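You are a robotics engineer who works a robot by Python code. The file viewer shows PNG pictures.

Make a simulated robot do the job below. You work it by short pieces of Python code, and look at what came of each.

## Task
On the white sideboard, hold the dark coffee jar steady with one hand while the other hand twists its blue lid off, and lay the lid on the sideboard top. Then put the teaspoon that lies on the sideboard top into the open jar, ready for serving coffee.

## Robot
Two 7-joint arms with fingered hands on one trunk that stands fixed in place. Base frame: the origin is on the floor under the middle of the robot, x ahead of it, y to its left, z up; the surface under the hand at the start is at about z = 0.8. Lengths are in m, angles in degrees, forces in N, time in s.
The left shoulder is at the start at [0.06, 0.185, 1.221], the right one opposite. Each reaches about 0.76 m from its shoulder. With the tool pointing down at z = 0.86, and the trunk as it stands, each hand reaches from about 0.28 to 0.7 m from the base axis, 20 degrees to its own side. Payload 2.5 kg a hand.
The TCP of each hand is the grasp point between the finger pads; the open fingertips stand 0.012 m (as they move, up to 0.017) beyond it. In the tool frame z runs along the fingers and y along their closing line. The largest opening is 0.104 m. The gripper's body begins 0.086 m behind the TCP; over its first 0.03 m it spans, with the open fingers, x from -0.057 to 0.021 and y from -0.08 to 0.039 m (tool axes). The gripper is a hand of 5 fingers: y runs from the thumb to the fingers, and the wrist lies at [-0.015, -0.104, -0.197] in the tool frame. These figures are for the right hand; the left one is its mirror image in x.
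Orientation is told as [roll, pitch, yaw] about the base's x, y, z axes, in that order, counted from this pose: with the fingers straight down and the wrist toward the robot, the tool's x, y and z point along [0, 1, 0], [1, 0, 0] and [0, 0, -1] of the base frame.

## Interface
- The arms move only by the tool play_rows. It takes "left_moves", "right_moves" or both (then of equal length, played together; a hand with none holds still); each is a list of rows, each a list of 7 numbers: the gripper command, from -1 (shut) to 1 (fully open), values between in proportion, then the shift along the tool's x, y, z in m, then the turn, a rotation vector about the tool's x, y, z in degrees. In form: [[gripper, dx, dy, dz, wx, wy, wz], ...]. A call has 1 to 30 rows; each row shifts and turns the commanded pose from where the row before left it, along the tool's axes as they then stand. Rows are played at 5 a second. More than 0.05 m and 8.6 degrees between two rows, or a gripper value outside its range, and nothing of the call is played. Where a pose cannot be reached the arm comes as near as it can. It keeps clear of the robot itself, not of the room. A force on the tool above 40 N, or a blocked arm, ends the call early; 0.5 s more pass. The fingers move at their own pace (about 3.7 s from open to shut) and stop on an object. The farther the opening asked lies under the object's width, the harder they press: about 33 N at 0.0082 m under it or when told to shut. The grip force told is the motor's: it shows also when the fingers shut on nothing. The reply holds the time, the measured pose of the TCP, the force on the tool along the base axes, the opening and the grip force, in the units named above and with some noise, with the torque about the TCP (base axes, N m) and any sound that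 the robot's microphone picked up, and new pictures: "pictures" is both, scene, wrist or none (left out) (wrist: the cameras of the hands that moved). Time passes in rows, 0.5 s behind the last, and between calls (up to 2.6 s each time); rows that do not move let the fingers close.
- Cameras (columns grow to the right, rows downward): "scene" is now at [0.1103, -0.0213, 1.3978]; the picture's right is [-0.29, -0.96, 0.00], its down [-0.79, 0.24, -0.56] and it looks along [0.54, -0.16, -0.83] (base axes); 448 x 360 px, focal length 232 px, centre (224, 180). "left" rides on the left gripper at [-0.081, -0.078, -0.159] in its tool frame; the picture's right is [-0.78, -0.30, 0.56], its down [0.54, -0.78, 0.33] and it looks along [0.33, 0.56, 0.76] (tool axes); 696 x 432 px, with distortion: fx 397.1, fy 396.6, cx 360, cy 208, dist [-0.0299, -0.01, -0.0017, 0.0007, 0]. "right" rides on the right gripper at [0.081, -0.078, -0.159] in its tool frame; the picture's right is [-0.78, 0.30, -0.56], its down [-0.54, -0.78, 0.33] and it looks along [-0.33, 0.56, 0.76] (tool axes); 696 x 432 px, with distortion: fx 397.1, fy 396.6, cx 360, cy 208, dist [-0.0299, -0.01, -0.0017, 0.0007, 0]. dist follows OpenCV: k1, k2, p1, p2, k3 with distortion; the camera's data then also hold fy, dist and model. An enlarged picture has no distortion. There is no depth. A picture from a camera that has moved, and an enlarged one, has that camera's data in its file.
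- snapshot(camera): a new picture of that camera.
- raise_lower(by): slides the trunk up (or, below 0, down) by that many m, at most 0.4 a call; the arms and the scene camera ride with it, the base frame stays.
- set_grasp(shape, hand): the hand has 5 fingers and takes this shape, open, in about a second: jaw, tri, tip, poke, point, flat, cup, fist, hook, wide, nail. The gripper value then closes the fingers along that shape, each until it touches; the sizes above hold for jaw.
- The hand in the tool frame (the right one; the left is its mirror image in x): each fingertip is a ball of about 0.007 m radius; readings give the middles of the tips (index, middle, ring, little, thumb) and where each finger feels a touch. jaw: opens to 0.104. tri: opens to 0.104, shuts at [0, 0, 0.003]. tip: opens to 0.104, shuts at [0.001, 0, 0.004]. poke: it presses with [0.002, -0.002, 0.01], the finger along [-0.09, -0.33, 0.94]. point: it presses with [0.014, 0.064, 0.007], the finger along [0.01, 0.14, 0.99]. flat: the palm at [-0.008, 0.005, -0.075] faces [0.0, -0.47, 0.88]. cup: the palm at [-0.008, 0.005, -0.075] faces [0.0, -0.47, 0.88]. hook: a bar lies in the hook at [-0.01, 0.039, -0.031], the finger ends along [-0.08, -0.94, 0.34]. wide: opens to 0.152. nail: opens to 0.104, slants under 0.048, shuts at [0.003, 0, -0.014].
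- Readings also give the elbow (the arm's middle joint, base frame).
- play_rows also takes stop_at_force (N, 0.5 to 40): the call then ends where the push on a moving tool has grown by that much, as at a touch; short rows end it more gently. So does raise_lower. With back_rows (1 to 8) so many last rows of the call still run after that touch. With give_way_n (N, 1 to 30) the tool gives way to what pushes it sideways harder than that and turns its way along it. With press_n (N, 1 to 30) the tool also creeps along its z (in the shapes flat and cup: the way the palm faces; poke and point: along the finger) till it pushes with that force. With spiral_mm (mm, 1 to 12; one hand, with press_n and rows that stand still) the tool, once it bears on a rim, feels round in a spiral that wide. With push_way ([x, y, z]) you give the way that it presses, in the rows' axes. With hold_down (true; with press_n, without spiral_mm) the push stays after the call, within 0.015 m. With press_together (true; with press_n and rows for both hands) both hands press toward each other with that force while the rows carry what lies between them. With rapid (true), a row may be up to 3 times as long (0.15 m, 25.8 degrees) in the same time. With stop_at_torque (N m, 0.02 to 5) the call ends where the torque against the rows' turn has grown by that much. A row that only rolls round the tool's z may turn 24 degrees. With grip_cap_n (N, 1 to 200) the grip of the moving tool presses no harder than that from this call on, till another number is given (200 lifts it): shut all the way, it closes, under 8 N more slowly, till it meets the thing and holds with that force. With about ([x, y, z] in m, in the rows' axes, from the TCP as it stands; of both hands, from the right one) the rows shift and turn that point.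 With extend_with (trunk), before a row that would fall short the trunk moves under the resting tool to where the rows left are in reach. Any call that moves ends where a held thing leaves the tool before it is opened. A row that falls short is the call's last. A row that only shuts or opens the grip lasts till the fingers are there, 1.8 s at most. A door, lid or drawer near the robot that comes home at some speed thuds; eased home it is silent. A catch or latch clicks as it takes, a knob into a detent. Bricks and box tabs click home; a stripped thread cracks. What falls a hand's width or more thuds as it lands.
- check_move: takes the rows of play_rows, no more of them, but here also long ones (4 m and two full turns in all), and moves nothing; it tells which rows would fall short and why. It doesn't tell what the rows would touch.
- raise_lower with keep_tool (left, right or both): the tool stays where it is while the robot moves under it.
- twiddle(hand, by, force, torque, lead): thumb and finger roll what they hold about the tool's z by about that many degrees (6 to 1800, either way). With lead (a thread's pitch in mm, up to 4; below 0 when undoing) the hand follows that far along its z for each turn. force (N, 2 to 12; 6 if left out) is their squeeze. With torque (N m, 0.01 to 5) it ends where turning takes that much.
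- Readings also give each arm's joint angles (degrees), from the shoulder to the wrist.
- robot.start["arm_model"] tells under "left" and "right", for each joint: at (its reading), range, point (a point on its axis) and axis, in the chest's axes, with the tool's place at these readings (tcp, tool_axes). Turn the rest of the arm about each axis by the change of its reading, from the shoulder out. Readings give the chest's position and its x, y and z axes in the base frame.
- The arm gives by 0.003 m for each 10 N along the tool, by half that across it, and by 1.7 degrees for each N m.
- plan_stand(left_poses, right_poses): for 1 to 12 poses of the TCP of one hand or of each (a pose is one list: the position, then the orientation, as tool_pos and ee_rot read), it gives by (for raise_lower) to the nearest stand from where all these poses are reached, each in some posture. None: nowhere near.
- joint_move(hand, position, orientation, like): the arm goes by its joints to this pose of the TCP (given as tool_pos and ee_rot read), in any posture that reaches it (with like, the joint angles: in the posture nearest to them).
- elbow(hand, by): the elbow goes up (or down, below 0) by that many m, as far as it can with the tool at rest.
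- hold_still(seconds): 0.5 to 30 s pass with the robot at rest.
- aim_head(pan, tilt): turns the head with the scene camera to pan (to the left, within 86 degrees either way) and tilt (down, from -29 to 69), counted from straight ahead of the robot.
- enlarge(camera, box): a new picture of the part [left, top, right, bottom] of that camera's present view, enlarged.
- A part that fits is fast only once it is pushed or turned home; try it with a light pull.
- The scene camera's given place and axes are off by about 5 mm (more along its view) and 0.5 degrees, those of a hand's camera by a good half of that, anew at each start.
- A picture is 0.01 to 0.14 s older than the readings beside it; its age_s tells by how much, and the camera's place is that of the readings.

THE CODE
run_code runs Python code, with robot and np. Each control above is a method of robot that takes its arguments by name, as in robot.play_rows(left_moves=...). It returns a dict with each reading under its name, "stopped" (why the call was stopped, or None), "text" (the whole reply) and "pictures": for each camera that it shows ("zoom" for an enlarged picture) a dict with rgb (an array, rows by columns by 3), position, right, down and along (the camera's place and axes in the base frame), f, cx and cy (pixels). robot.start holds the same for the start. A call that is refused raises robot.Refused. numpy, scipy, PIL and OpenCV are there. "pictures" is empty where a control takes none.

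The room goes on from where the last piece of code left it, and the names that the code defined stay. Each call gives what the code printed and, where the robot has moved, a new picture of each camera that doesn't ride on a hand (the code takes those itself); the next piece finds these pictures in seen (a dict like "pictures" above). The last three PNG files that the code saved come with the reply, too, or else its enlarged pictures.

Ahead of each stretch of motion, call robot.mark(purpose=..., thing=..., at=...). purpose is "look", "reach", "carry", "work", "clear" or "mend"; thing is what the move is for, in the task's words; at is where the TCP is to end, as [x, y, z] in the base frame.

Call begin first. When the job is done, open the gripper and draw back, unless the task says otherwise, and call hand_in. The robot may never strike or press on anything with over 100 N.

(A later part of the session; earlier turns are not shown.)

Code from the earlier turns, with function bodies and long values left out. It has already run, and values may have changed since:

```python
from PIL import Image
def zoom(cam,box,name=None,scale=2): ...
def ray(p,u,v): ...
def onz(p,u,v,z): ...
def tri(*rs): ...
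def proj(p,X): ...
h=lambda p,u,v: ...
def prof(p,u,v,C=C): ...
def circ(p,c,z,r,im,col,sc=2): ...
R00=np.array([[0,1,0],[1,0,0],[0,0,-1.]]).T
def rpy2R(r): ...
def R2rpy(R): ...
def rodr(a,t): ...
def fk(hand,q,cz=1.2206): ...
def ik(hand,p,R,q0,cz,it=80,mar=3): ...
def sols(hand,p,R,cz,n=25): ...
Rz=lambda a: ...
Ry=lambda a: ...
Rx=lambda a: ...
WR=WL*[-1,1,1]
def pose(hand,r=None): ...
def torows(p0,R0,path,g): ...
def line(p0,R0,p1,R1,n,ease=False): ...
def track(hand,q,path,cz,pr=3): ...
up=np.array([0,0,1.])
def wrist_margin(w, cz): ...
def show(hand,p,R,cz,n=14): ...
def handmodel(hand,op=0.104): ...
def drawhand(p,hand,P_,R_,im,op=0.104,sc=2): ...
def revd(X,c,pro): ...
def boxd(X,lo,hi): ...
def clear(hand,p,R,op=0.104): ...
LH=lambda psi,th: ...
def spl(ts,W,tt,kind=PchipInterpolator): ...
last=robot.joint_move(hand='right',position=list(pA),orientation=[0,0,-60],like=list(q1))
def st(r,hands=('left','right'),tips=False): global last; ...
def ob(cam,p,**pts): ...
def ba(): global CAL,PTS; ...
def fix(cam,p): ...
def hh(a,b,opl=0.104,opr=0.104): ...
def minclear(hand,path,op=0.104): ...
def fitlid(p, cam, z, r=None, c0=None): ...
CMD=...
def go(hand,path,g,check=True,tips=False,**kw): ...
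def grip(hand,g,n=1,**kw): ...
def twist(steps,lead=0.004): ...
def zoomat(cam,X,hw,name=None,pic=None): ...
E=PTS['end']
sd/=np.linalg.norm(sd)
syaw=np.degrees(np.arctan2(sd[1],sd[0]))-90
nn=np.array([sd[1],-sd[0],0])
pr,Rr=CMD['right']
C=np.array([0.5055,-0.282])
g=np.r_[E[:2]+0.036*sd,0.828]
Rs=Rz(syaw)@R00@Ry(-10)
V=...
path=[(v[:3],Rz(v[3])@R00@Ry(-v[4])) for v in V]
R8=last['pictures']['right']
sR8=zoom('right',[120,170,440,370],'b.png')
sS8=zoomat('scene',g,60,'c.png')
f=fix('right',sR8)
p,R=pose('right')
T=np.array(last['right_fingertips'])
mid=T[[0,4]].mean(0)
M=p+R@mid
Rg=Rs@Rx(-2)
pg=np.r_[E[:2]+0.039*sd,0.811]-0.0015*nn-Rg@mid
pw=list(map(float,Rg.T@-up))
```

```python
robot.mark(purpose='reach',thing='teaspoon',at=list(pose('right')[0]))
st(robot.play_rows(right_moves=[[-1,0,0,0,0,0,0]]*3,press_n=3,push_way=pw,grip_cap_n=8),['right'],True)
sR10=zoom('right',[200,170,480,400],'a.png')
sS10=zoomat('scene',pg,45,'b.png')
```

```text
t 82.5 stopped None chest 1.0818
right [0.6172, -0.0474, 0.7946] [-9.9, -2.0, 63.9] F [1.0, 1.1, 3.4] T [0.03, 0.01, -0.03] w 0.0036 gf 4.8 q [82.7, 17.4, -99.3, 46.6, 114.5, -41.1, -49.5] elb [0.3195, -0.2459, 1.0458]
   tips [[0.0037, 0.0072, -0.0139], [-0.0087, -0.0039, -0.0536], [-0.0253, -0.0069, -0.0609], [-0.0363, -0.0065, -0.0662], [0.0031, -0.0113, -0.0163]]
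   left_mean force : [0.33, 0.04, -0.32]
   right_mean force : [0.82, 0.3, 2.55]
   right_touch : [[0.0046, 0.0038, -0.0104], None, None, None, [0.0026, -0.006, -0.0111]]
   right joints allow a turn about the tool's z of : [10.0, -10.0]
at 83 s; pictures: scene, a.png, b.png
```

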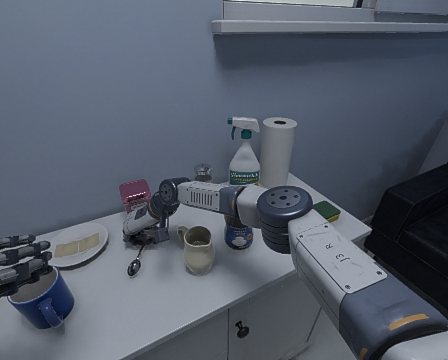

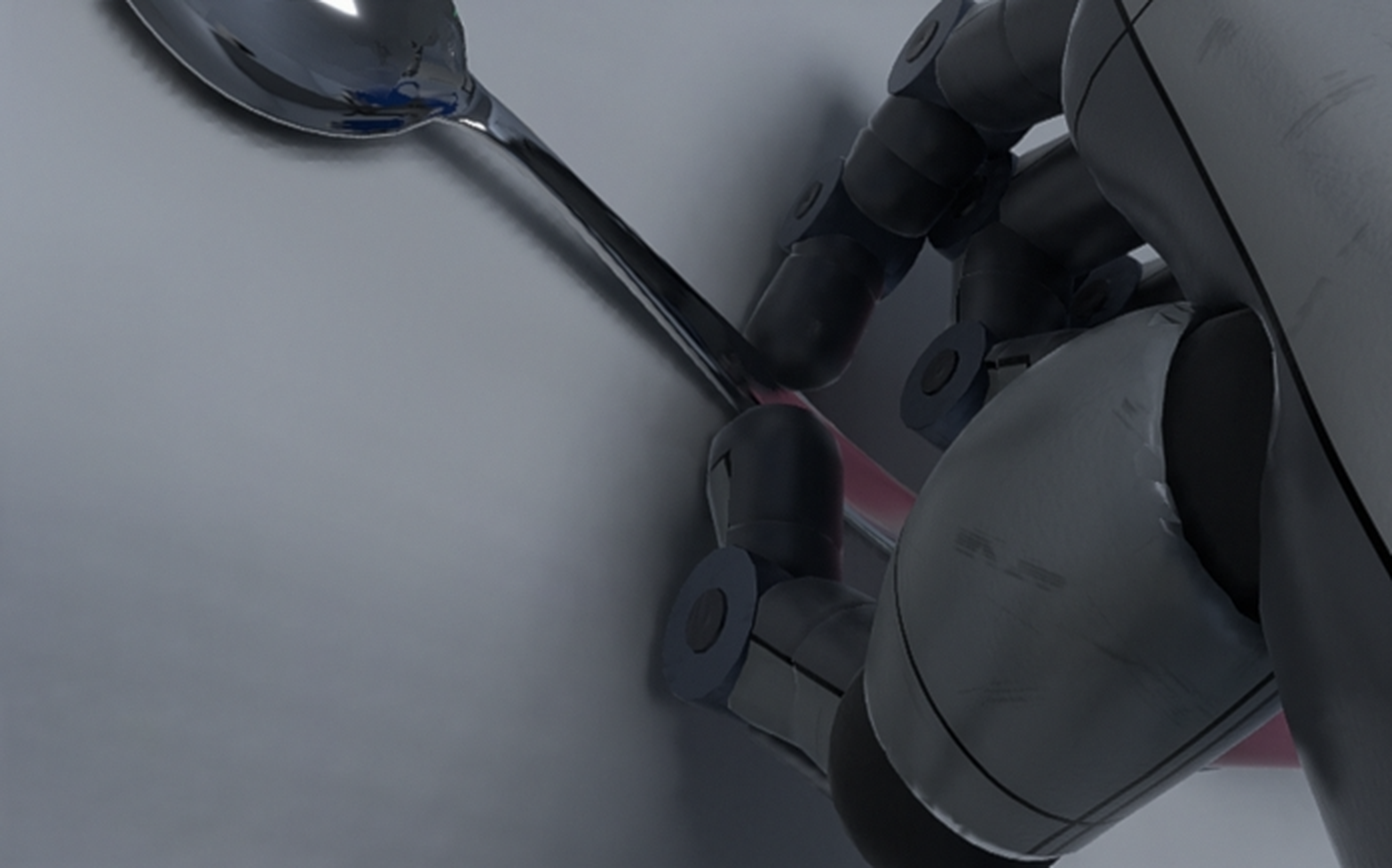

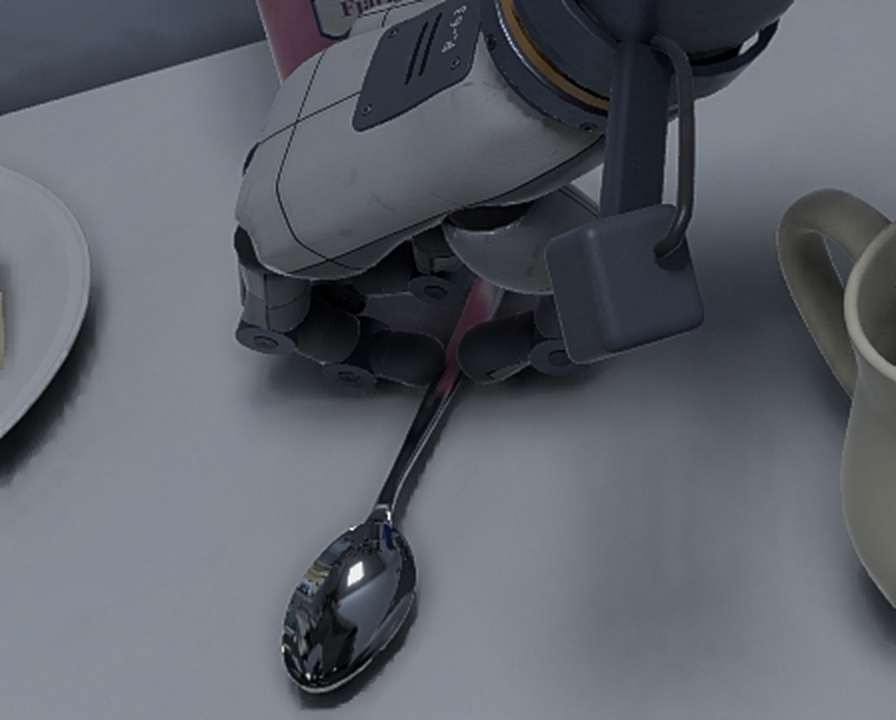

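```python
CMD['right']=(np.r_[pg[:2],0.7935],Rg);p,R=CMD['right']
robot.mark(purpose='carry',thing='teaspoon into the open jar',at=[*C,1.0])
go('right',[(p+up*z,R) for z in(0.002,0.006,0.012,0.019,0.025,0.028)],-1,tips=True,pictures='wrist')
Image.fromarray(last['pictures']['right']['rgb']).save('c.png')
sR11=zoom('right',[200,170,480,400],'a.png')
sS11=zoomat('scene',pg,45,'b.png')
```

```text
t 85.3 stopped None chest 1.0818
left [0.4412, 0.1388, 1.0223] [60.3, 0.5, -114.9] F [0.3, 0.0, -0.4] T [0.01, 0.02, 0.0] w 0.0952 gf 0.0 q [90.9, 80.2, -79.3, 118.9, 133.0, -42.5, -112.0] elb [0.1251, 0.4492, 1.0844]
   tips [[-0.0056, 0.0587, 0.003], [0.0109, 0.0589, 0.004], [0.0281, 0.0595, -0.0006], [0.043, 0.0564, -0.0191], [0.0006, -0.0589, 0.0012]]
right [0.6163, -0.0463, 0.8186] [-9.7, -1.9, 64.0] F [0.3, 0.2, -0.6] T [0.0, 0.02, 0.0] w 0.0009 gf 3.4 q [85.7, 18.6, -99.0, 49.3, 113.4, -43.2, -46.5] elb [0.3225, -0.2527, 1.06]
   tips [[0.0032, 0.0052, -0.0139], [-0.0092, -0.0027, -0.0547], [-0.0246, -0.0049, -0.0626], [-0.0373, -0.0069, -0.0667], [0.0024, -0.0103, -0.0144]]
   right_touch : [[0.0041, 0.0005, -0.0112], None, None, None, [0.0004, -0.0069, -0.0078]]
   right joints allow a turn about the tool's z of : [10.0, -10.0]
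at 86 s; pictures: scene, c.png, a.png, b.png
```

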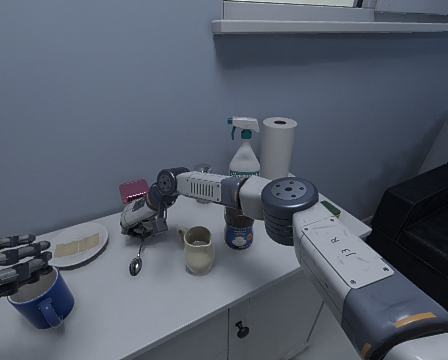

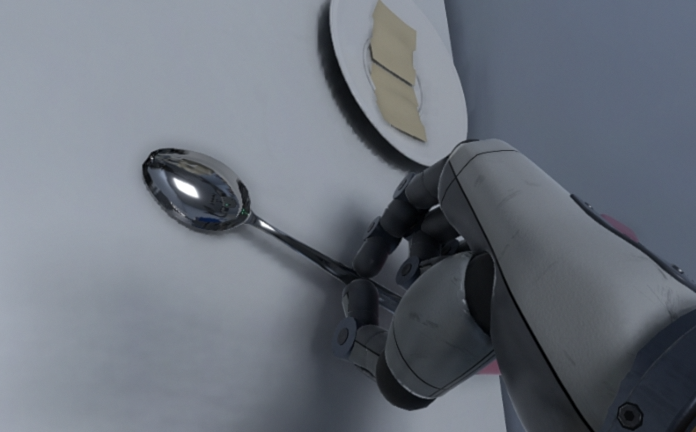

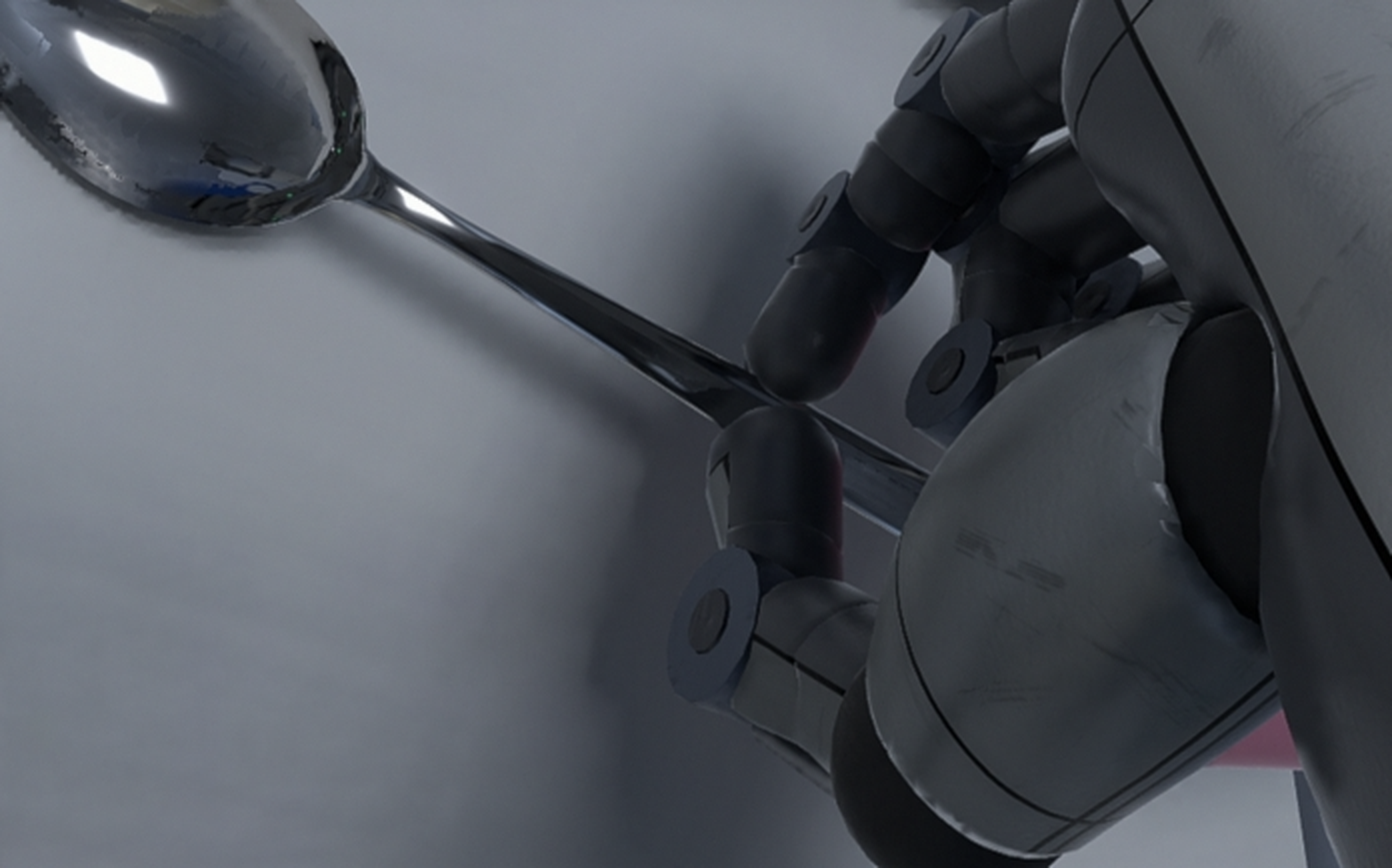

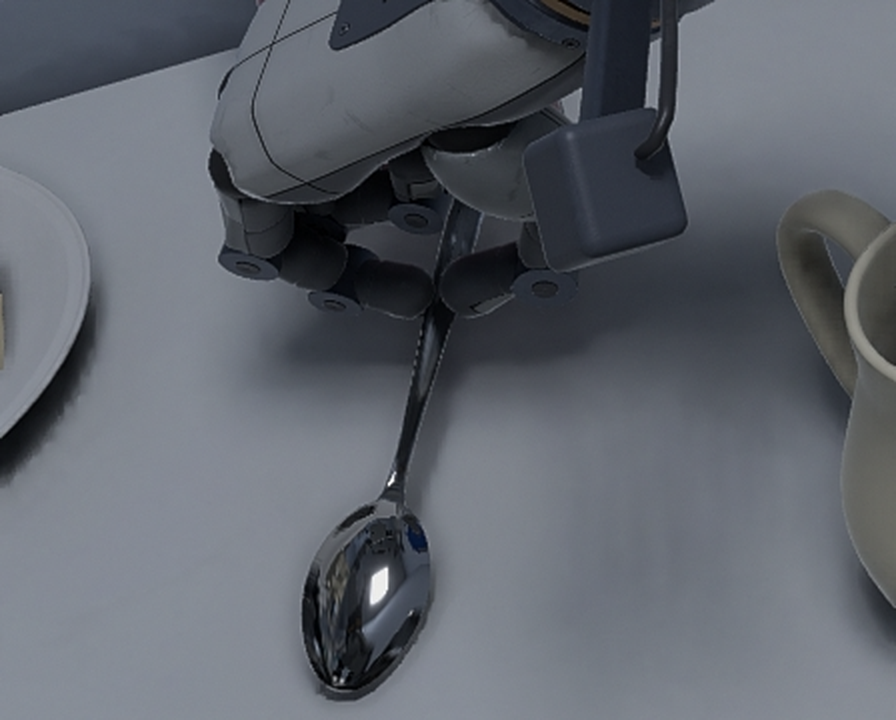

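```python
pm,_=pose('right');p,R=CMD['right'];print(p,pm)
CMD['right']=(np.r_[p[:2],0.8195],R);p,R=CMD['right']
robot.mark(purpose='mend',thing='teaspoon: lay it back for a firmer pinch',at=[p[0],p[1],0.7965])
go('right',line(p,R,np.r_[p[:2],0.7965],R,6,True),-1)
st(robot.play_rows(right_moves=[[-0.62,0,0,0,0,0,0]]),['right'],True)
sR12=zoom('right',[130,110,480,380],'a.png')
sS12=zoomat('scene',pg,45,'b.png')
```

```text
[ 0.6151 -0.0467  0.8215] [ 0.6163 -0.0463  0.8186]
t 88.2 stopped None chest 1.0818
left [0.4412, 0.1388, 1.0223] [60.3, 0.5, -114.9] F [0.5, 0.2, 0.4] T [0.01, -0.01, -0.04] w 0.0952 gf 0.1 q [90.9, 80.2, -79.3, 118.9, 133.0, -42.5, -112.0] elb [0.1251, 0.4492, 1.0844]
right [0.6172, -0.0484, 0.7981] [-9.7, -2.0, 64.0] F [0.2, -0.6, -0.1] T [-0.02, 0.07, 0.0] w 0.001 gf 4.0 q [82.6, 17.6, -97.9, 46.9, 113.2, -42.0, -48.9] elb [0.3212, -0.2485, 1.0474]
   right_touch : [[0.0036, 0.0008, -0.0119], None, None, None, [0.0007, -0.0057, -0.0094]]
   right joints allow a turn about the tool's z of : [10.0, -10.0]
t 89.6 stopped None chest 1.0818
right [0.6173, -0.0485, 0.7979] [-9.8, -2.0, 64.1] F [-0.2, -0.1, 0.1] T [-0.03, -0.03, -0.04] w 0.0209 gf 0.0 q [82.6, 17.7, -98.0, 47.0, 113.1, -41.9, -48.9] elb [0.3212, -0.2485, 1.0474]
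   tips [[0.0022, 0.0181, -0.0142], [-0.0079, -0.0048, -0.048], [-0.0242, -0.0063, -0.0561], [-0.0369, -0.0075, -0.0631], [0.0031, -0.0182, -0.0145]]
   left_mean force : [-0.07, -0.1, 0.1]
   right_mean force : [0.0, -0.24, 0.09]
   right joints allow a turn about the tool's z of : [10.0, -10.0]
at 91 s; pictures: scene, a.png, b.png
```

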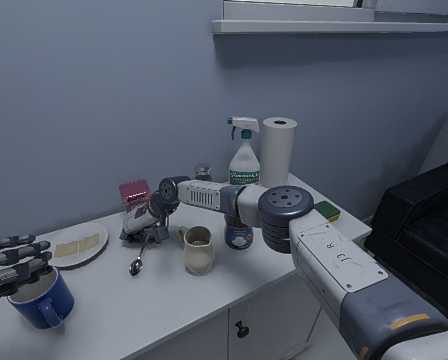

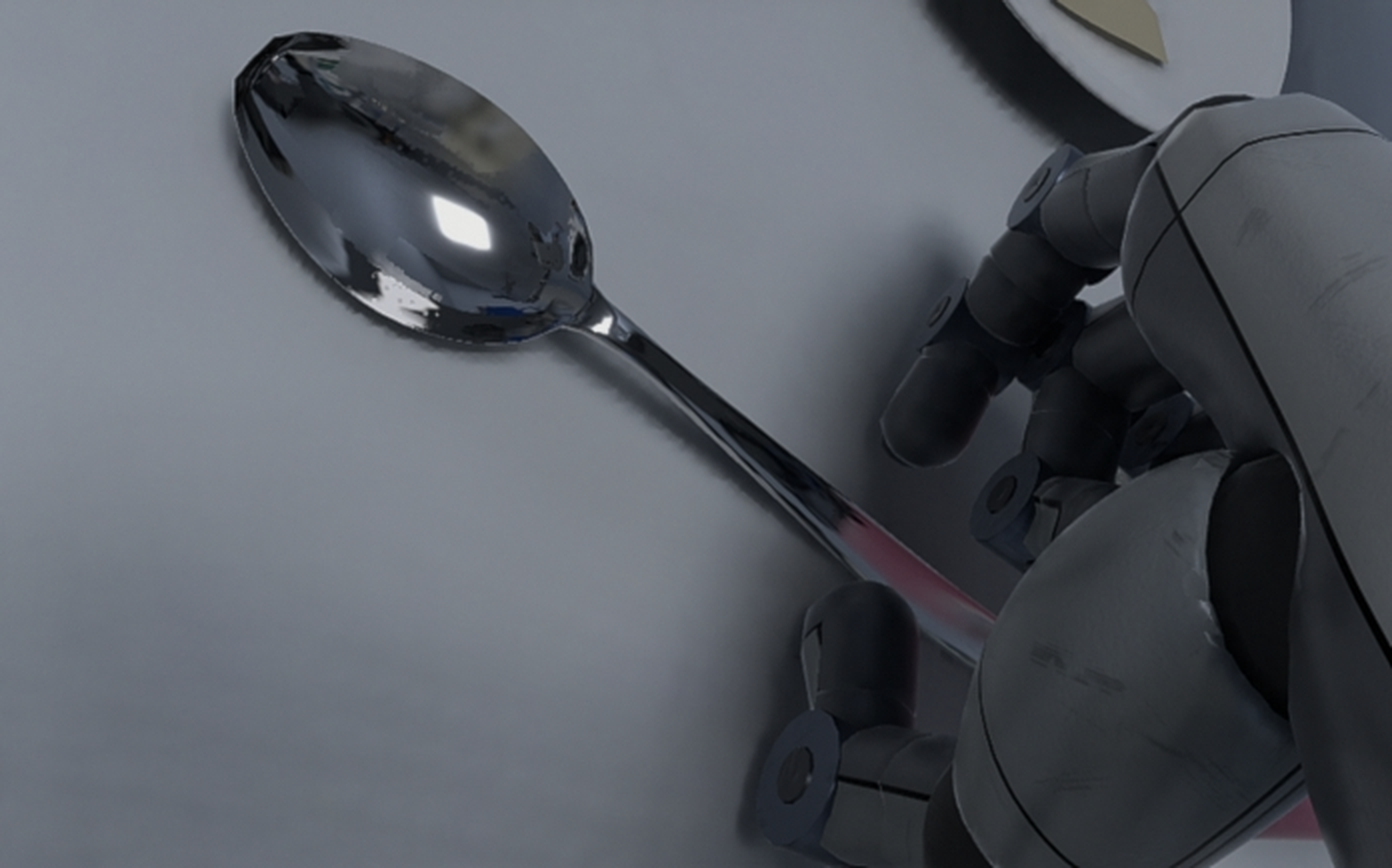

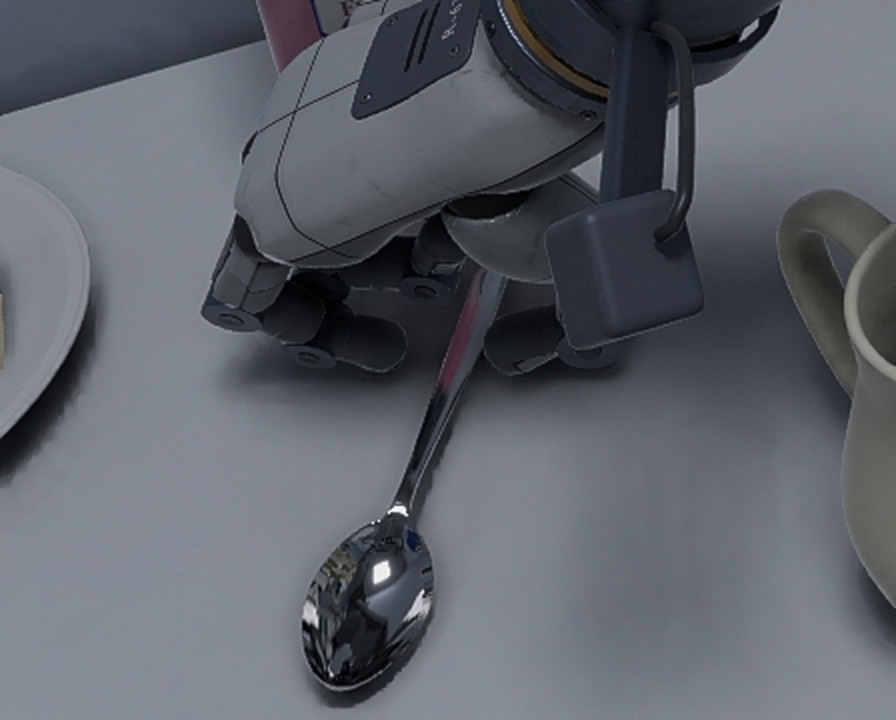

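```python
fr=fix('right',sR12);fs=fix('scene',sS12)
N2=tri(h(fr,608,320),h(fs,400,509));T2=tri(h(fr,256,57),h(fs,337,691));print(N2,T2)
N2=N2[0];p,R=pose('right')
for q,z in[((608,320),0.8125),((700,402),0.8112),((800,493),0.808),((900,577),0.8045),((975,632),0.803)]:
    X=onz(fr,q[0]/2,q[1]/2,z);print(X,'s',round((X-E)[:2]@sd,4),'lat',round((X-E)@nn,4))
# height by crossing the right camera's rays with the scene camera's centre line
cl=np.array([(400,509),(412,476),(432,430),(450,382),(470,332),(490,285)],float)
for q in[(650,356),(700,402),(750,448),(800,493),(850,536),(900,577)]:
    best=min((tri(h(fr,*q),h(fs,np.interp(v,cl[::-1,1],cl[::-1,0]),v)) for v in np.arange(285,509,1.)),key=lambda t:t[1][0])
    X=best[0];print(X,'s',round((X-E)[:2]@sd,4),'lat',round((X-E)@nn,4))
M=p+R@mid;print(M,'s',(M-E)[:2]@sd,'lat',(M-E)@nn)
for tl in(10,5):
    R_=Rz(syaw)@R00@Ry(-tl)@Rx(-2);pg2=np.r_[E[:2]+0.066*sd,0.8078]-0.005*nn-R_@mid;print(clear('right',pg2,R_,0.03),np.linalg.norm(pg2+R_@WR-[0.06,-0.185,1.081]))
```

```text
(array([ 0.5627, -0.026 ,  0.8099]), [4.414714716855739e-05, 4.414714716853603e-05]) (array([ 0.5202, -0.003 ,  0.8056]), [0.00011625507621408819, 0.00011625507621408404])
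[ 0.5612 -0.0271  0.8125] s 0.0909 lat -0.0074
[ 0.5758 -0.0349  0.8112] s 0.0744 lat -0.0079
[ 0.595  -0.0442  0.808 ] s 0.053 lat -0.0079
[ 0.6171 -0.054   0.8045] s 0.0288 lat -0.007
[ 0.6346 -0.0615  0.803 ] s 0.0098 lat -0.0059
[ 0.5706 -0.0286  0.8075] s 0.0818 lat -0.0046
[ 0.5808 -0.0325  0.8042] s 0.0709 lat -0.0036
[ 0.5908 -0.0372  0.8023] s 0.0598 lat -0.0034
[ 0.603  -0.0418  0.7986] s 0.0468 lat -0.0021
[ 0.6153 -0.0468  0.7958] s 0.0336 lat -0.0013
[ 0.6258 -0.0525  0.7957] s 0.0216 lat -0.0017
[ 0.6126 -0.0465  0.8114] s 0.03619502899834745 lat -0.002138874667722373
{'jug': 0.02, 'jar': 0.083, 'top': -0.009, 'tin': 0.038, 'spray': 0.225, 'wall': 0.145, 'sill': 0.359} 0.47635312916321615
{'jug': 0.02, 'jar': 0.078, 'top': -0.009, 'tin': 0.035, 'spray': 0.211, 'wall': 0.142, 'sill': 0.348} 0.48924215456298326
at 91 s; pictures: none, as the robot has not moved
```

```python
p,R=CMD['right'];CMD['right']=(p+[0.0017,-0.0007,0],R)
pg2=np.r_[E[:2]+0.066*sd,0.8095]-0.0068*nn-Rg@mid
robot.mark(purpose='mend',thing='teaspoon: pinch nearer the neck',at=list(pg2))
go('right',line(*CMD['right'],pg2,Rg,6,True),-0.62)
assert last['stopped'] is None and np.linalg.norm(last['right_force'])<3 and not last.get('right_touch')
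st(robot.play_rows(right_moves=[[-0.62,0,0,0,0,0,0]]*4,press_n=3,push_way=pw),['right'],True)
sR13=zoom('right',[130,110,480,380],'c.png')
st(robot.play_rows(right_moves=[[-1,0,0,0,0,0,0]]*2,press_n=3,push_way=pw,grip_cap_n=12),['right'],True)
sR14=zoom('right',[130,110,480,380],'a.png')
sS14=zoomat('scene',pg,45,'b.png')
```

```text
t 92.6 stopped None chest 1.0822
left [0.4412, 0.1387, 1.0222] [60.3, 0.5, -114.9] F [0.1, -0.7, 1.1] T [0.02, 0.02, -0.01] w 0.0952 gf 0.1 q [90.8, 80.2, -79.3, 118.9, 133.0, -42.5, -112.1] elb [0.1251, 0.4492, 1.0844]
right [0.5882, -0.0412, 0.7968] [-9.8, -2.0, 64.1] F [0.2, 0.3, 0.3] T [0.0, 0.0, 0.01] w 0.021 gf 0.0 q [86.4, 23.1, -105.0, 62.2, 109.1, -35.5, -37.1] elb [0.3157, -0.2731, 1.0627]
   right joints allow a turn about the tool's z of : [0.0, -30.0]
t 93.9 stopped None chest 1.0823
right [0.5892, -0.0403, 0.7929] [-9.8, -2.0, 64.1] F [-0.5, -1.1, 2.6] T [-0.04, 0.03, 0.01] w 0.0207 gf 0.1 q [85.7, 23.0, -104.7, 61.7, 109.0, -35.4, -37.5] elb [0.3167, -0.2715, 1.0566]
   tips [[0.0022, 0.0181, -0.0142], [-0.0085, -0.0044, -0.0472], [-0.0252, -0.007, -0.0548], [-0.036, -0.0075, -0.0614], [0.0021, -0.018, -0.0151]]
   left_mean force : [0.26, -0.09, 0.01]
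   right_mean force : [-0.18, -0.11, 1.14]
   right_touch : [None, None, None, None, [0.0057, -0.0198, -0.0082]]
   right joints allow a turn about the tool's z of : [0.0, -30.0]
t 96.4 stopped None chest 1.0822
right [0.5897, -0.0411, 0.7936] [-9.9, -2.1, 64.0] F [1.8, -0.3, 4.7] T [0.01, 0.01, -0.01] w 0.0 gf 11.7 q [85.6, 22.9, -104.6, 61.6, 109.0, -35.2, -37.7] elb [0.3159, -0.2713, 1.0582]
   tips [[0.0042, 0.0023, -0.0157], [-0.008, -0.0041, -0.0539], [-0.0244, -0.0073, -0.0629], [-0.0357, -0.0073, -0.0684], [0.0035, -0.0081, -0.0163]]
   left_mean force : [0.2, -0.09, -0.19]
   right_mean force : [-0.41, -0.18, 2.73]
   right joints allow a turn about the tool's z of : [0.0, -30.0]
at 97 s; pictures: scene, c.png, a.png, b.png
```

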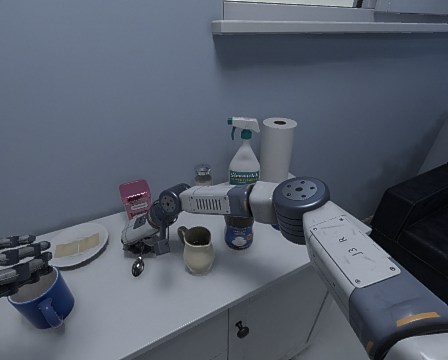

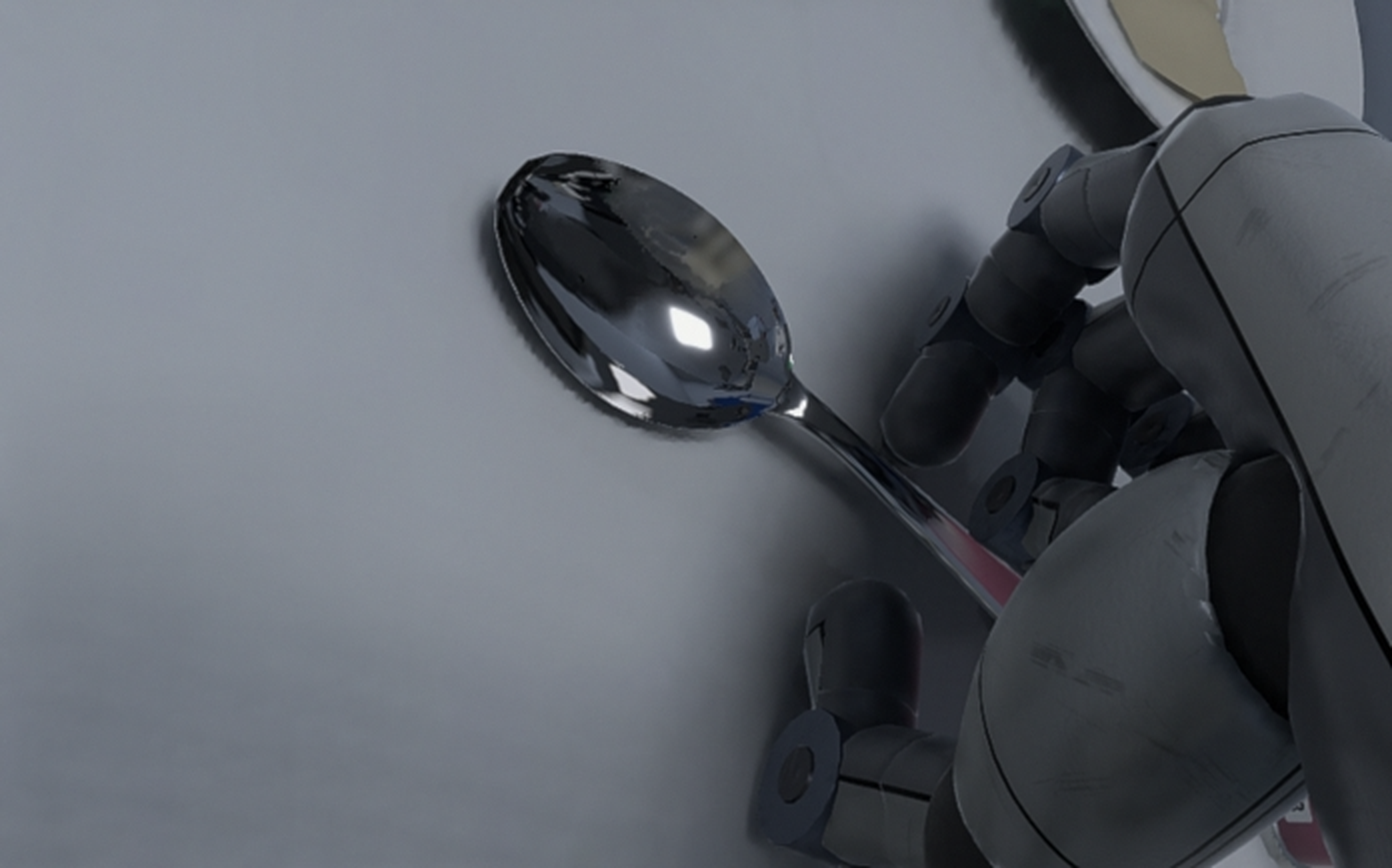

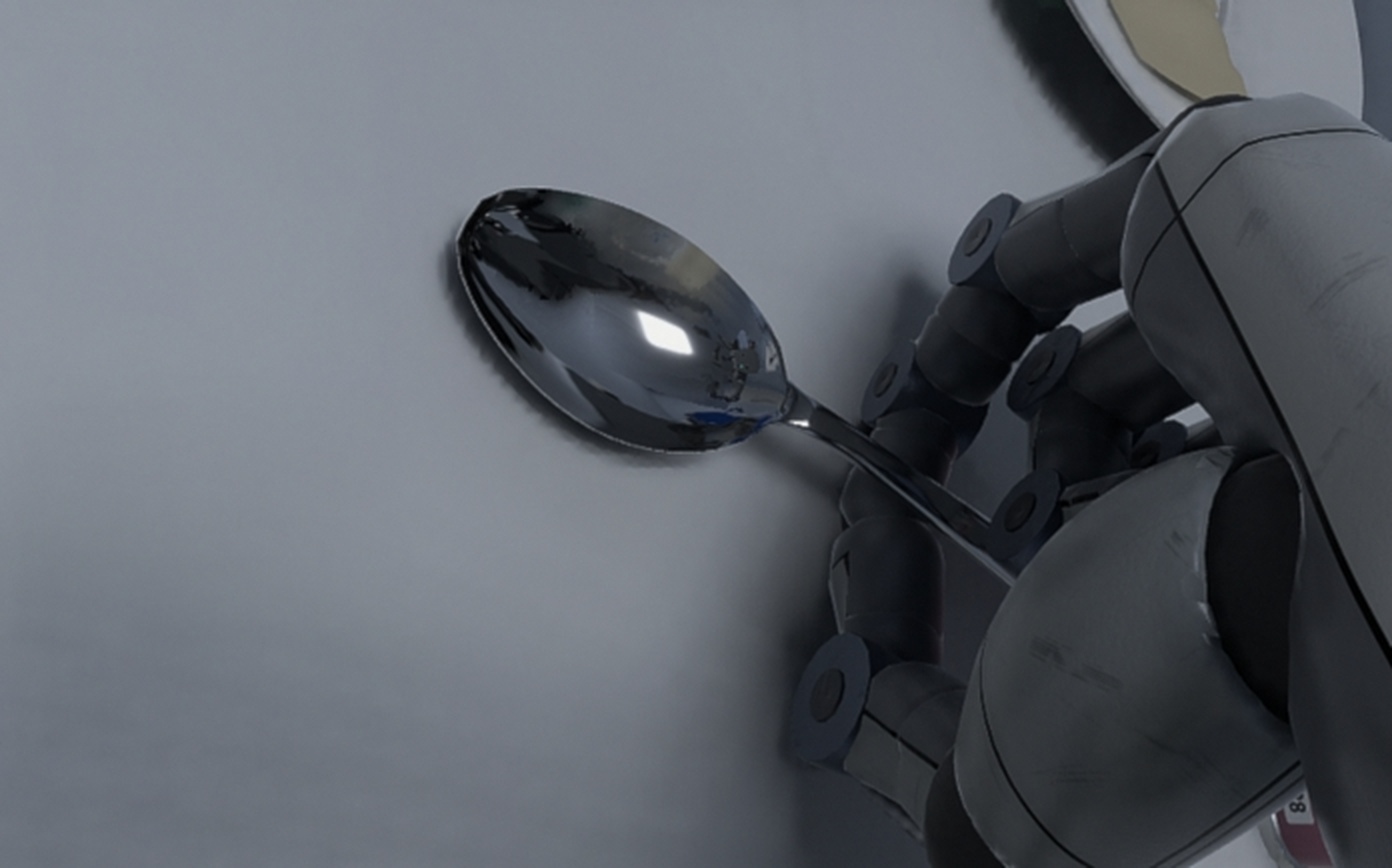

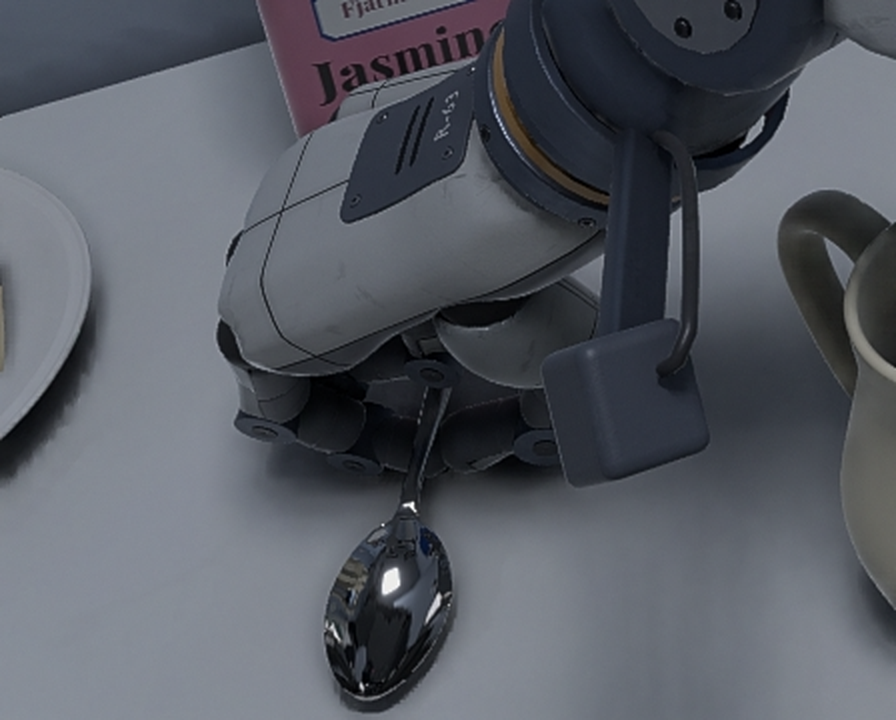

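```python
CMD['right']=(np.r_[pg2[:2],0.7925],Rg);p,R=CMD['right']
robot.mark(purpose='mend',thing='teaspoon: let it down for a new pinch',at=list(p))
st(robot.play_rows(right_moves=[[-0.6]+list(map(float,R.T@(0.003*up)))+[0,0,0],[-0.6,0,0,0,0,0,0]]),['right'],True)
CMD['right']=(p+0.003*up,R)
sR15=zoom('right',[130,110,480,380],'a.png')
sS15=zoomat('scene',pg,45,'b.png')
sL15=zoomat('left',pg2+0.015*up,75,'c.png')
```

```text
t 98.3 stopped None chest 1.0822
right [0.5879, -0.0397, 0.7934] [-9.8, -1.8, 64.0] F [-0.4, 0.3, -0.2] T [0.02, 0.06, 0.0] w 0.0206 gf 0.0 q [85.8, 23.0, -104.7, 61.9, 108.8, -35.4, -37.2] elb [0.3163, -0.2721, 1.0571]
   tips [[0.0028, 0.0168, -0.0146], [-0.0088, -0.0029, -0.0496], [-0.0249, -0.0073, -0.0555], [-0.0368, -0.0076, -0.065], [0.0016, -0.0176, -0.015]]
   right_touch : [None, None, None, None, [0.0055, -0.0201, -0.0077]]
   right joints allow a turn about the tool's z of : [0.0, -30.0]
at 100 s; pictures: scene, a.png, b.png, c.png
```

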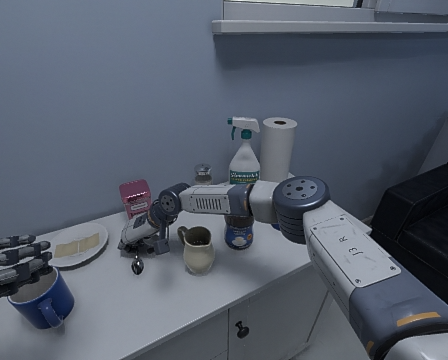

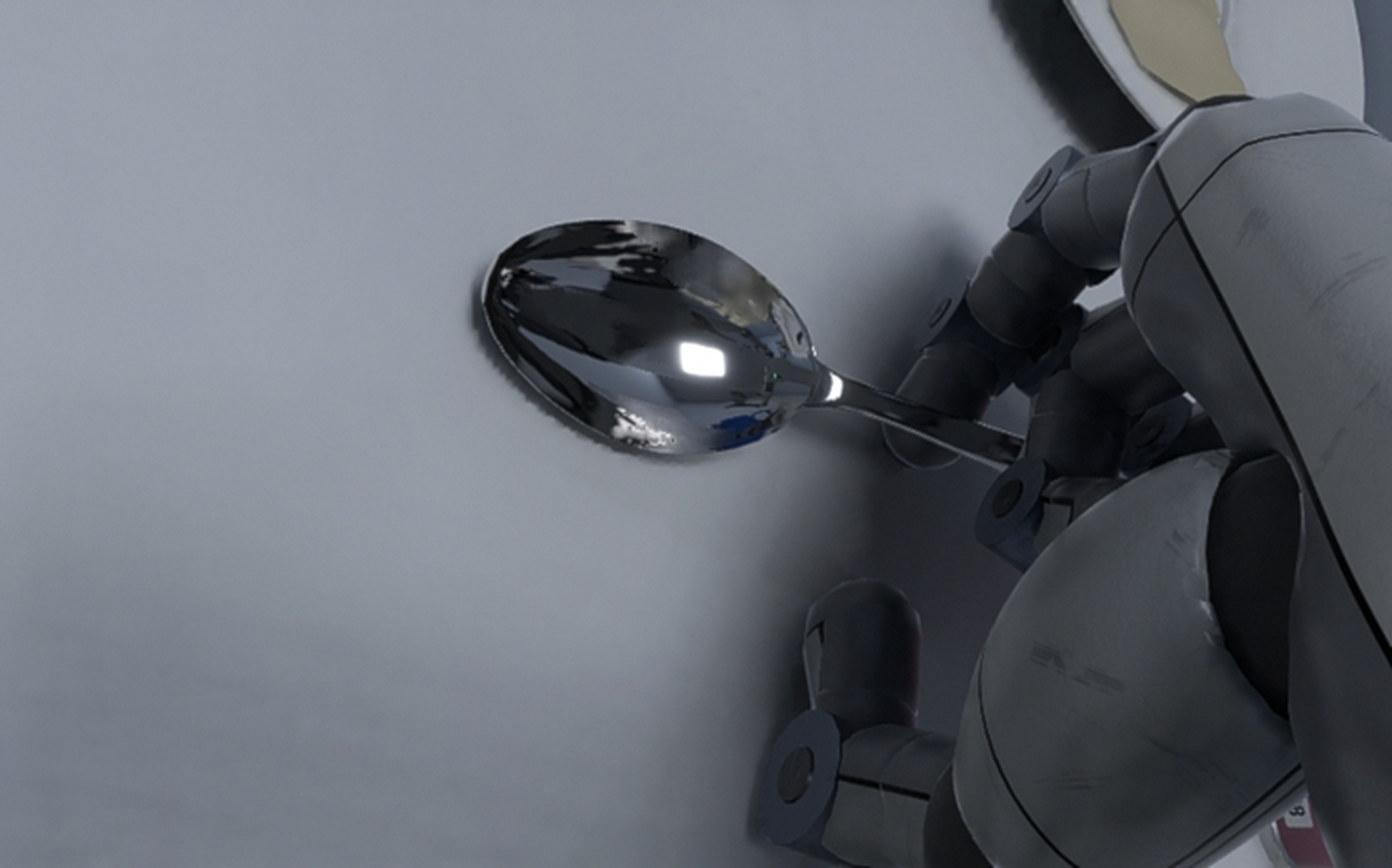

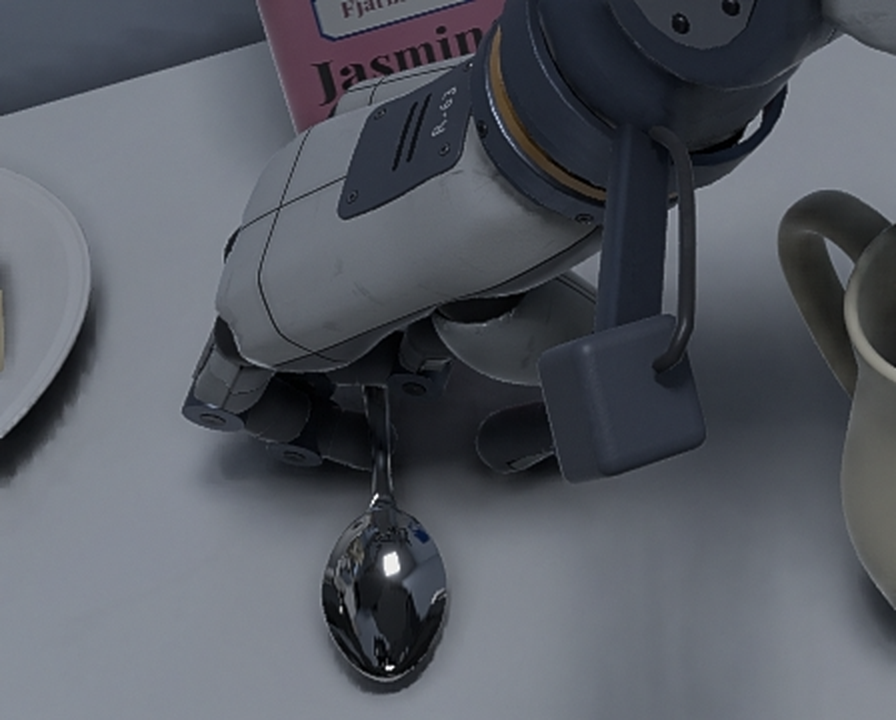

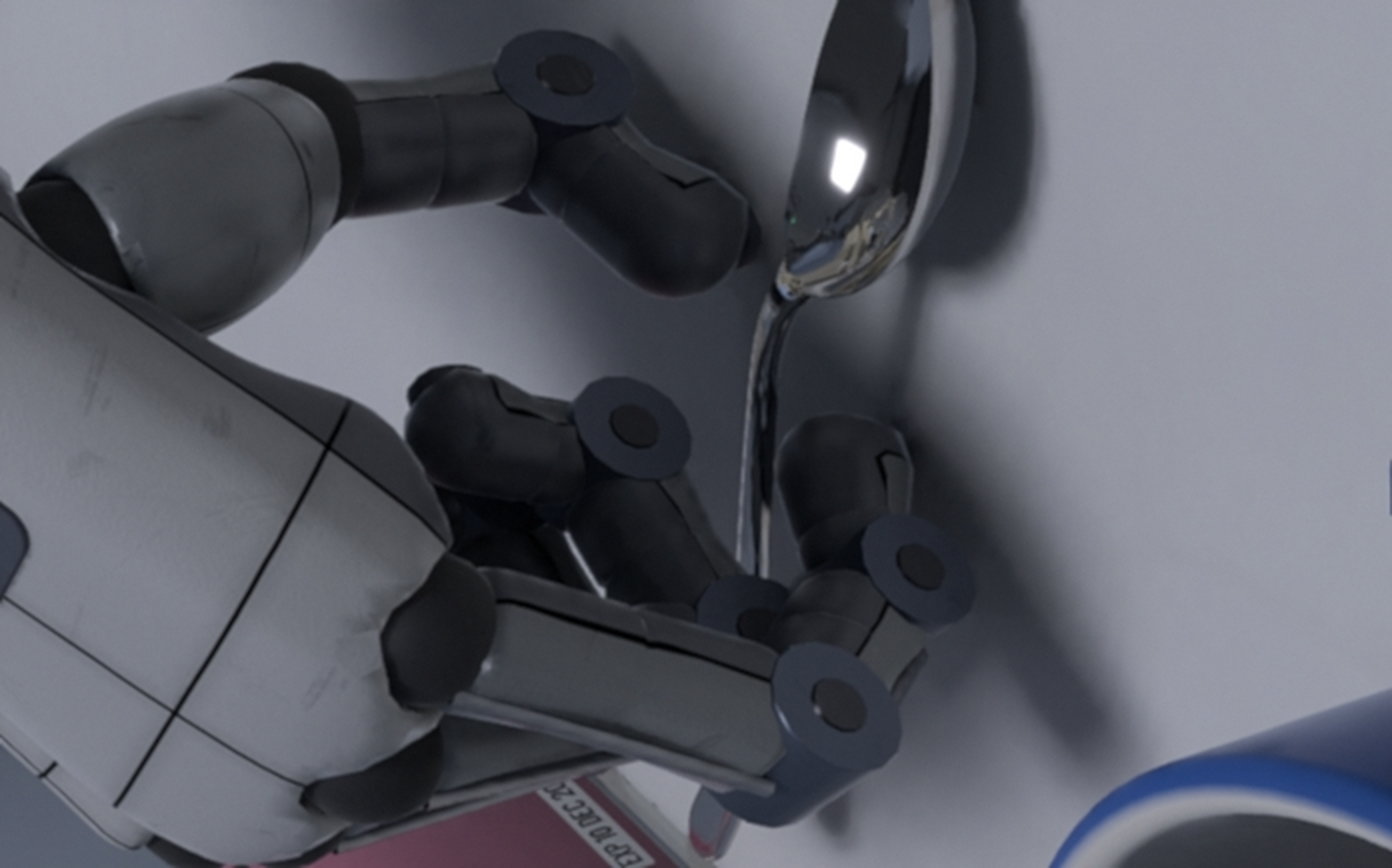

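```python
fr=fix('right',sR15);fs=fix('scene',sS15);fl=fix('left',sL15)
print('neck',tri(h(fr,835,385),h(fs,382,497),h(fl,783,300)),'tip',tri(h(fr,484,283),h(fs,387,681)))
p,R=pose('right');T=np.array(last['right_fingertips']);I0=p+R@T[0];print('index',I0,'thumb',p+R@T[4])
def nailpose(I,yaw,tilt,roll,ti):
    R_=Rz(yaw)@R00@Ry(-tilt)@Rx(-roll);return I-R_@np.array(ti),R_
I1=np.array([0.573,-0.022,0.811])
for yaw in(50,42,35):
    a=nailpose(I1,yaw,6,2,(0.003,0.030,-0.014));b=nailpose(I1,yaw,6,2,(0.002,0.046,0.0))
    print(yaw,clear('right',*a,0.085)['jug'],clear('right',*b,0.1)['jug'],a[0]+a[1]@[0.003,-0.03,-0.014],b[0]+b[1]@[0.003,-0.048,0])
```

```text
neck (array([ 0.5643, -0.023 ,  0.8134]), [0.00044795686718431275, 0.001187467753659112, 0.0007542759135047261]) tip (array([ 0.5178, -0.0148,  0.8037]), [0.0014943370259802322, 0.0014943370259802155])
index [ 0.5904 -0.0227  0.8078] thumb [ 0.5763 -0.0541  0.8073]
50 0.015 0.013 [ 0.5346 -0.0681  0.8089] [ 0.5121 -0.0935  0.8076]
42 0.018 0.019 [ 0.5286 -0.0623  0.8089] [ 0.5028 -0.0844  0.8076]
35 0.022 0.025 [ 0.524  -0.0566  0.8089] [ 0.4957 -0.0753  0.8076]
at 100 s; pictures: none, as the robot has not moved
```

```python
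tl=lambda X:R.T@(X[0]-p)
for n,a,b in[('mid PIP',(760,622),(1047,345)),('mid DIP',(633,427),(1008,497)),('idx DIP',(921,567),(940,311)),('idx PIP',(838,705),(1038,185)),('th IP',(566,75),(796,775))]:
    X=tri(h(fl,*a),h(fr,*b));print(n,X,tl(X))
o,d=h(fl,705,862)
for z in(0.81,0.815,0.82,0.825):
    X=o+d*(z-o[2])/d[2];print(X,np.linalg.norm(X-[0.5643,-0.023,0.8145]),tl([X]))
```

```text
mid PIP (array([ 0.6001, -0.0133,  0.8224]), [0.00013658480489922844, 0.00013658480489907432]) [-0.0042  0.03   -0.0278]
mid DIP (array([ 0.5872, -0.0382,  0.8225]), [0.0003992669664224484, 0.00039926696642246555]) [-0.0036  0.0019 -0.0289]
idx DIP (array([ 0.5925, -0.0051,  0.8077]), [3.2250574796010056e-05, 3.225057479609325e-05]) [ 0.0086  0.0335 -0.0149]
idx PIP (array([0.5936, 0.0097, 0.8287]), [2.047151972171782e-05, 2.0471519721573423e-05]) [ 0.0105  0.048  -0.0361]
th IP (array([ 0.5591, -0.0734,  0.8083]), [0.0001608517067580432, 0.00016085170675818368]) [ 0.0082 -0.0424 -0.0179]
[ 0.6649 -0.0419  0.81  ] 0.10243723381560078 [-0.0718  0.0323 -0.0034]
[ 0.657  -0.0345  0.815 ] 0.09336317357291954 [-0.0624  0.0356 -0.01  ]
[ 0.649  -0.0271  0.82  ] 0.08500129240599154 [-0.053   0.0389 -0.0166]
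[ 0.6411 -0.0197  0.825 ] 0.077582211008951 [-0.0436  0.0423 -0.0232]
at 100 s; pictures: none, as the robot has not moved
```

```python
CMD['right']=(np.array([0.5885,-0.0402,0.7945]),Rg)
n=10;s=np.arange(1,n+1)/n;se=s*s*(3-2*s)
Ia=CMD['right'][0]+Rg@[0.003,0.0175,-0.0143];I1=np.array([0.575,-0.0225,0.816])
op=0.021+(0.056-0.021)*s**1.3
path=[nailpose(np.r_[(Ia+(I1-Ia)*a)[:2],Ia[2]+0.002*min(1,4*t)+(I1[2]-Ia[2]-0.002)*t**3],syaw+(42-syaw)*a,10+2*a,2-t,(0.003,o/2+0.007,-0.0143)) for a,t,o in zip(se,s,op)]
print(minclear('right',path,0.085));assert minclear('right',path,0.085)['jug']>0.014
robot.mark(purpose='mend',thing='teaspoon: let it slide off the fingertip',at=list(path[-1][0]))
go('right',path,2*op/0.104-1,tips=True)
p,R=pose('right');T=np.array(last['right_fingertips']);print(p+T[[0,4]]@R.T)
sR16=zoom('right',[130,110,480,380],'a.png')
sS16=zoomat('scene',I1,45,'b.png')
sL16=zoomat('left',I1,95,'c.png')
```

```text
{'jug': 0.019, 'jar': 0.081, 'top': -0.009, 'tin': 0.033, 'spray': 0.225, 'wall': 0.138, 'sill': 0.358}
t 102.5 stopped None chest 1.0822
left [0.4413, 0.1388, 1.0222] [60.3, 0.5, -114.9] F [-0.3, 1.0, 0.3] T [0.01, 0.0, -0.01] w 0.0952 gf 0.0 q [90.8, 80.2, -79.3, 118.9, 133.0, -42.5, -112.1] elb [0.1251, 0.4492, 1.0844]
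   tips [[-0.0056, 0.0587, 0.003], [0.0109, 0.0589, 0.004], [0.0281, 0.0595, -0.0006], [0.043, 0.0564, -0.0191], [0.0006, -0.0589, 0.0012]]
right [0.5532, -0.0496, 0.8012] [-12.0, -1.1, 42.0] F [-1.0, 0.5, 0.2] T [0.01, -0.02, -0.02] w 0.0557 gf 0.0 q [99.0, 25.4, -121.9, 86.7, 64.9, -32.1, 36.0] elb [0.3091, -0.2848, 1.1121]
   tips [[0.0002, 0.0349, -0.0079], [-0.0093, -0.0037, -0.0466], [-0.0241, -0.0067, -0.0544], [-0.036, -0.007, -0.0619], [0.0014, -0.0358, -0.0094]]
   right joints allow a turn about the tool's z of : [130.0, 0.0]
[[ 0.5778 -0.025   0.8096]
 [ 0.5242 -0.0712  0.8094]]
at 104 s; pictures: scene, a.png, b.png, c.png
```

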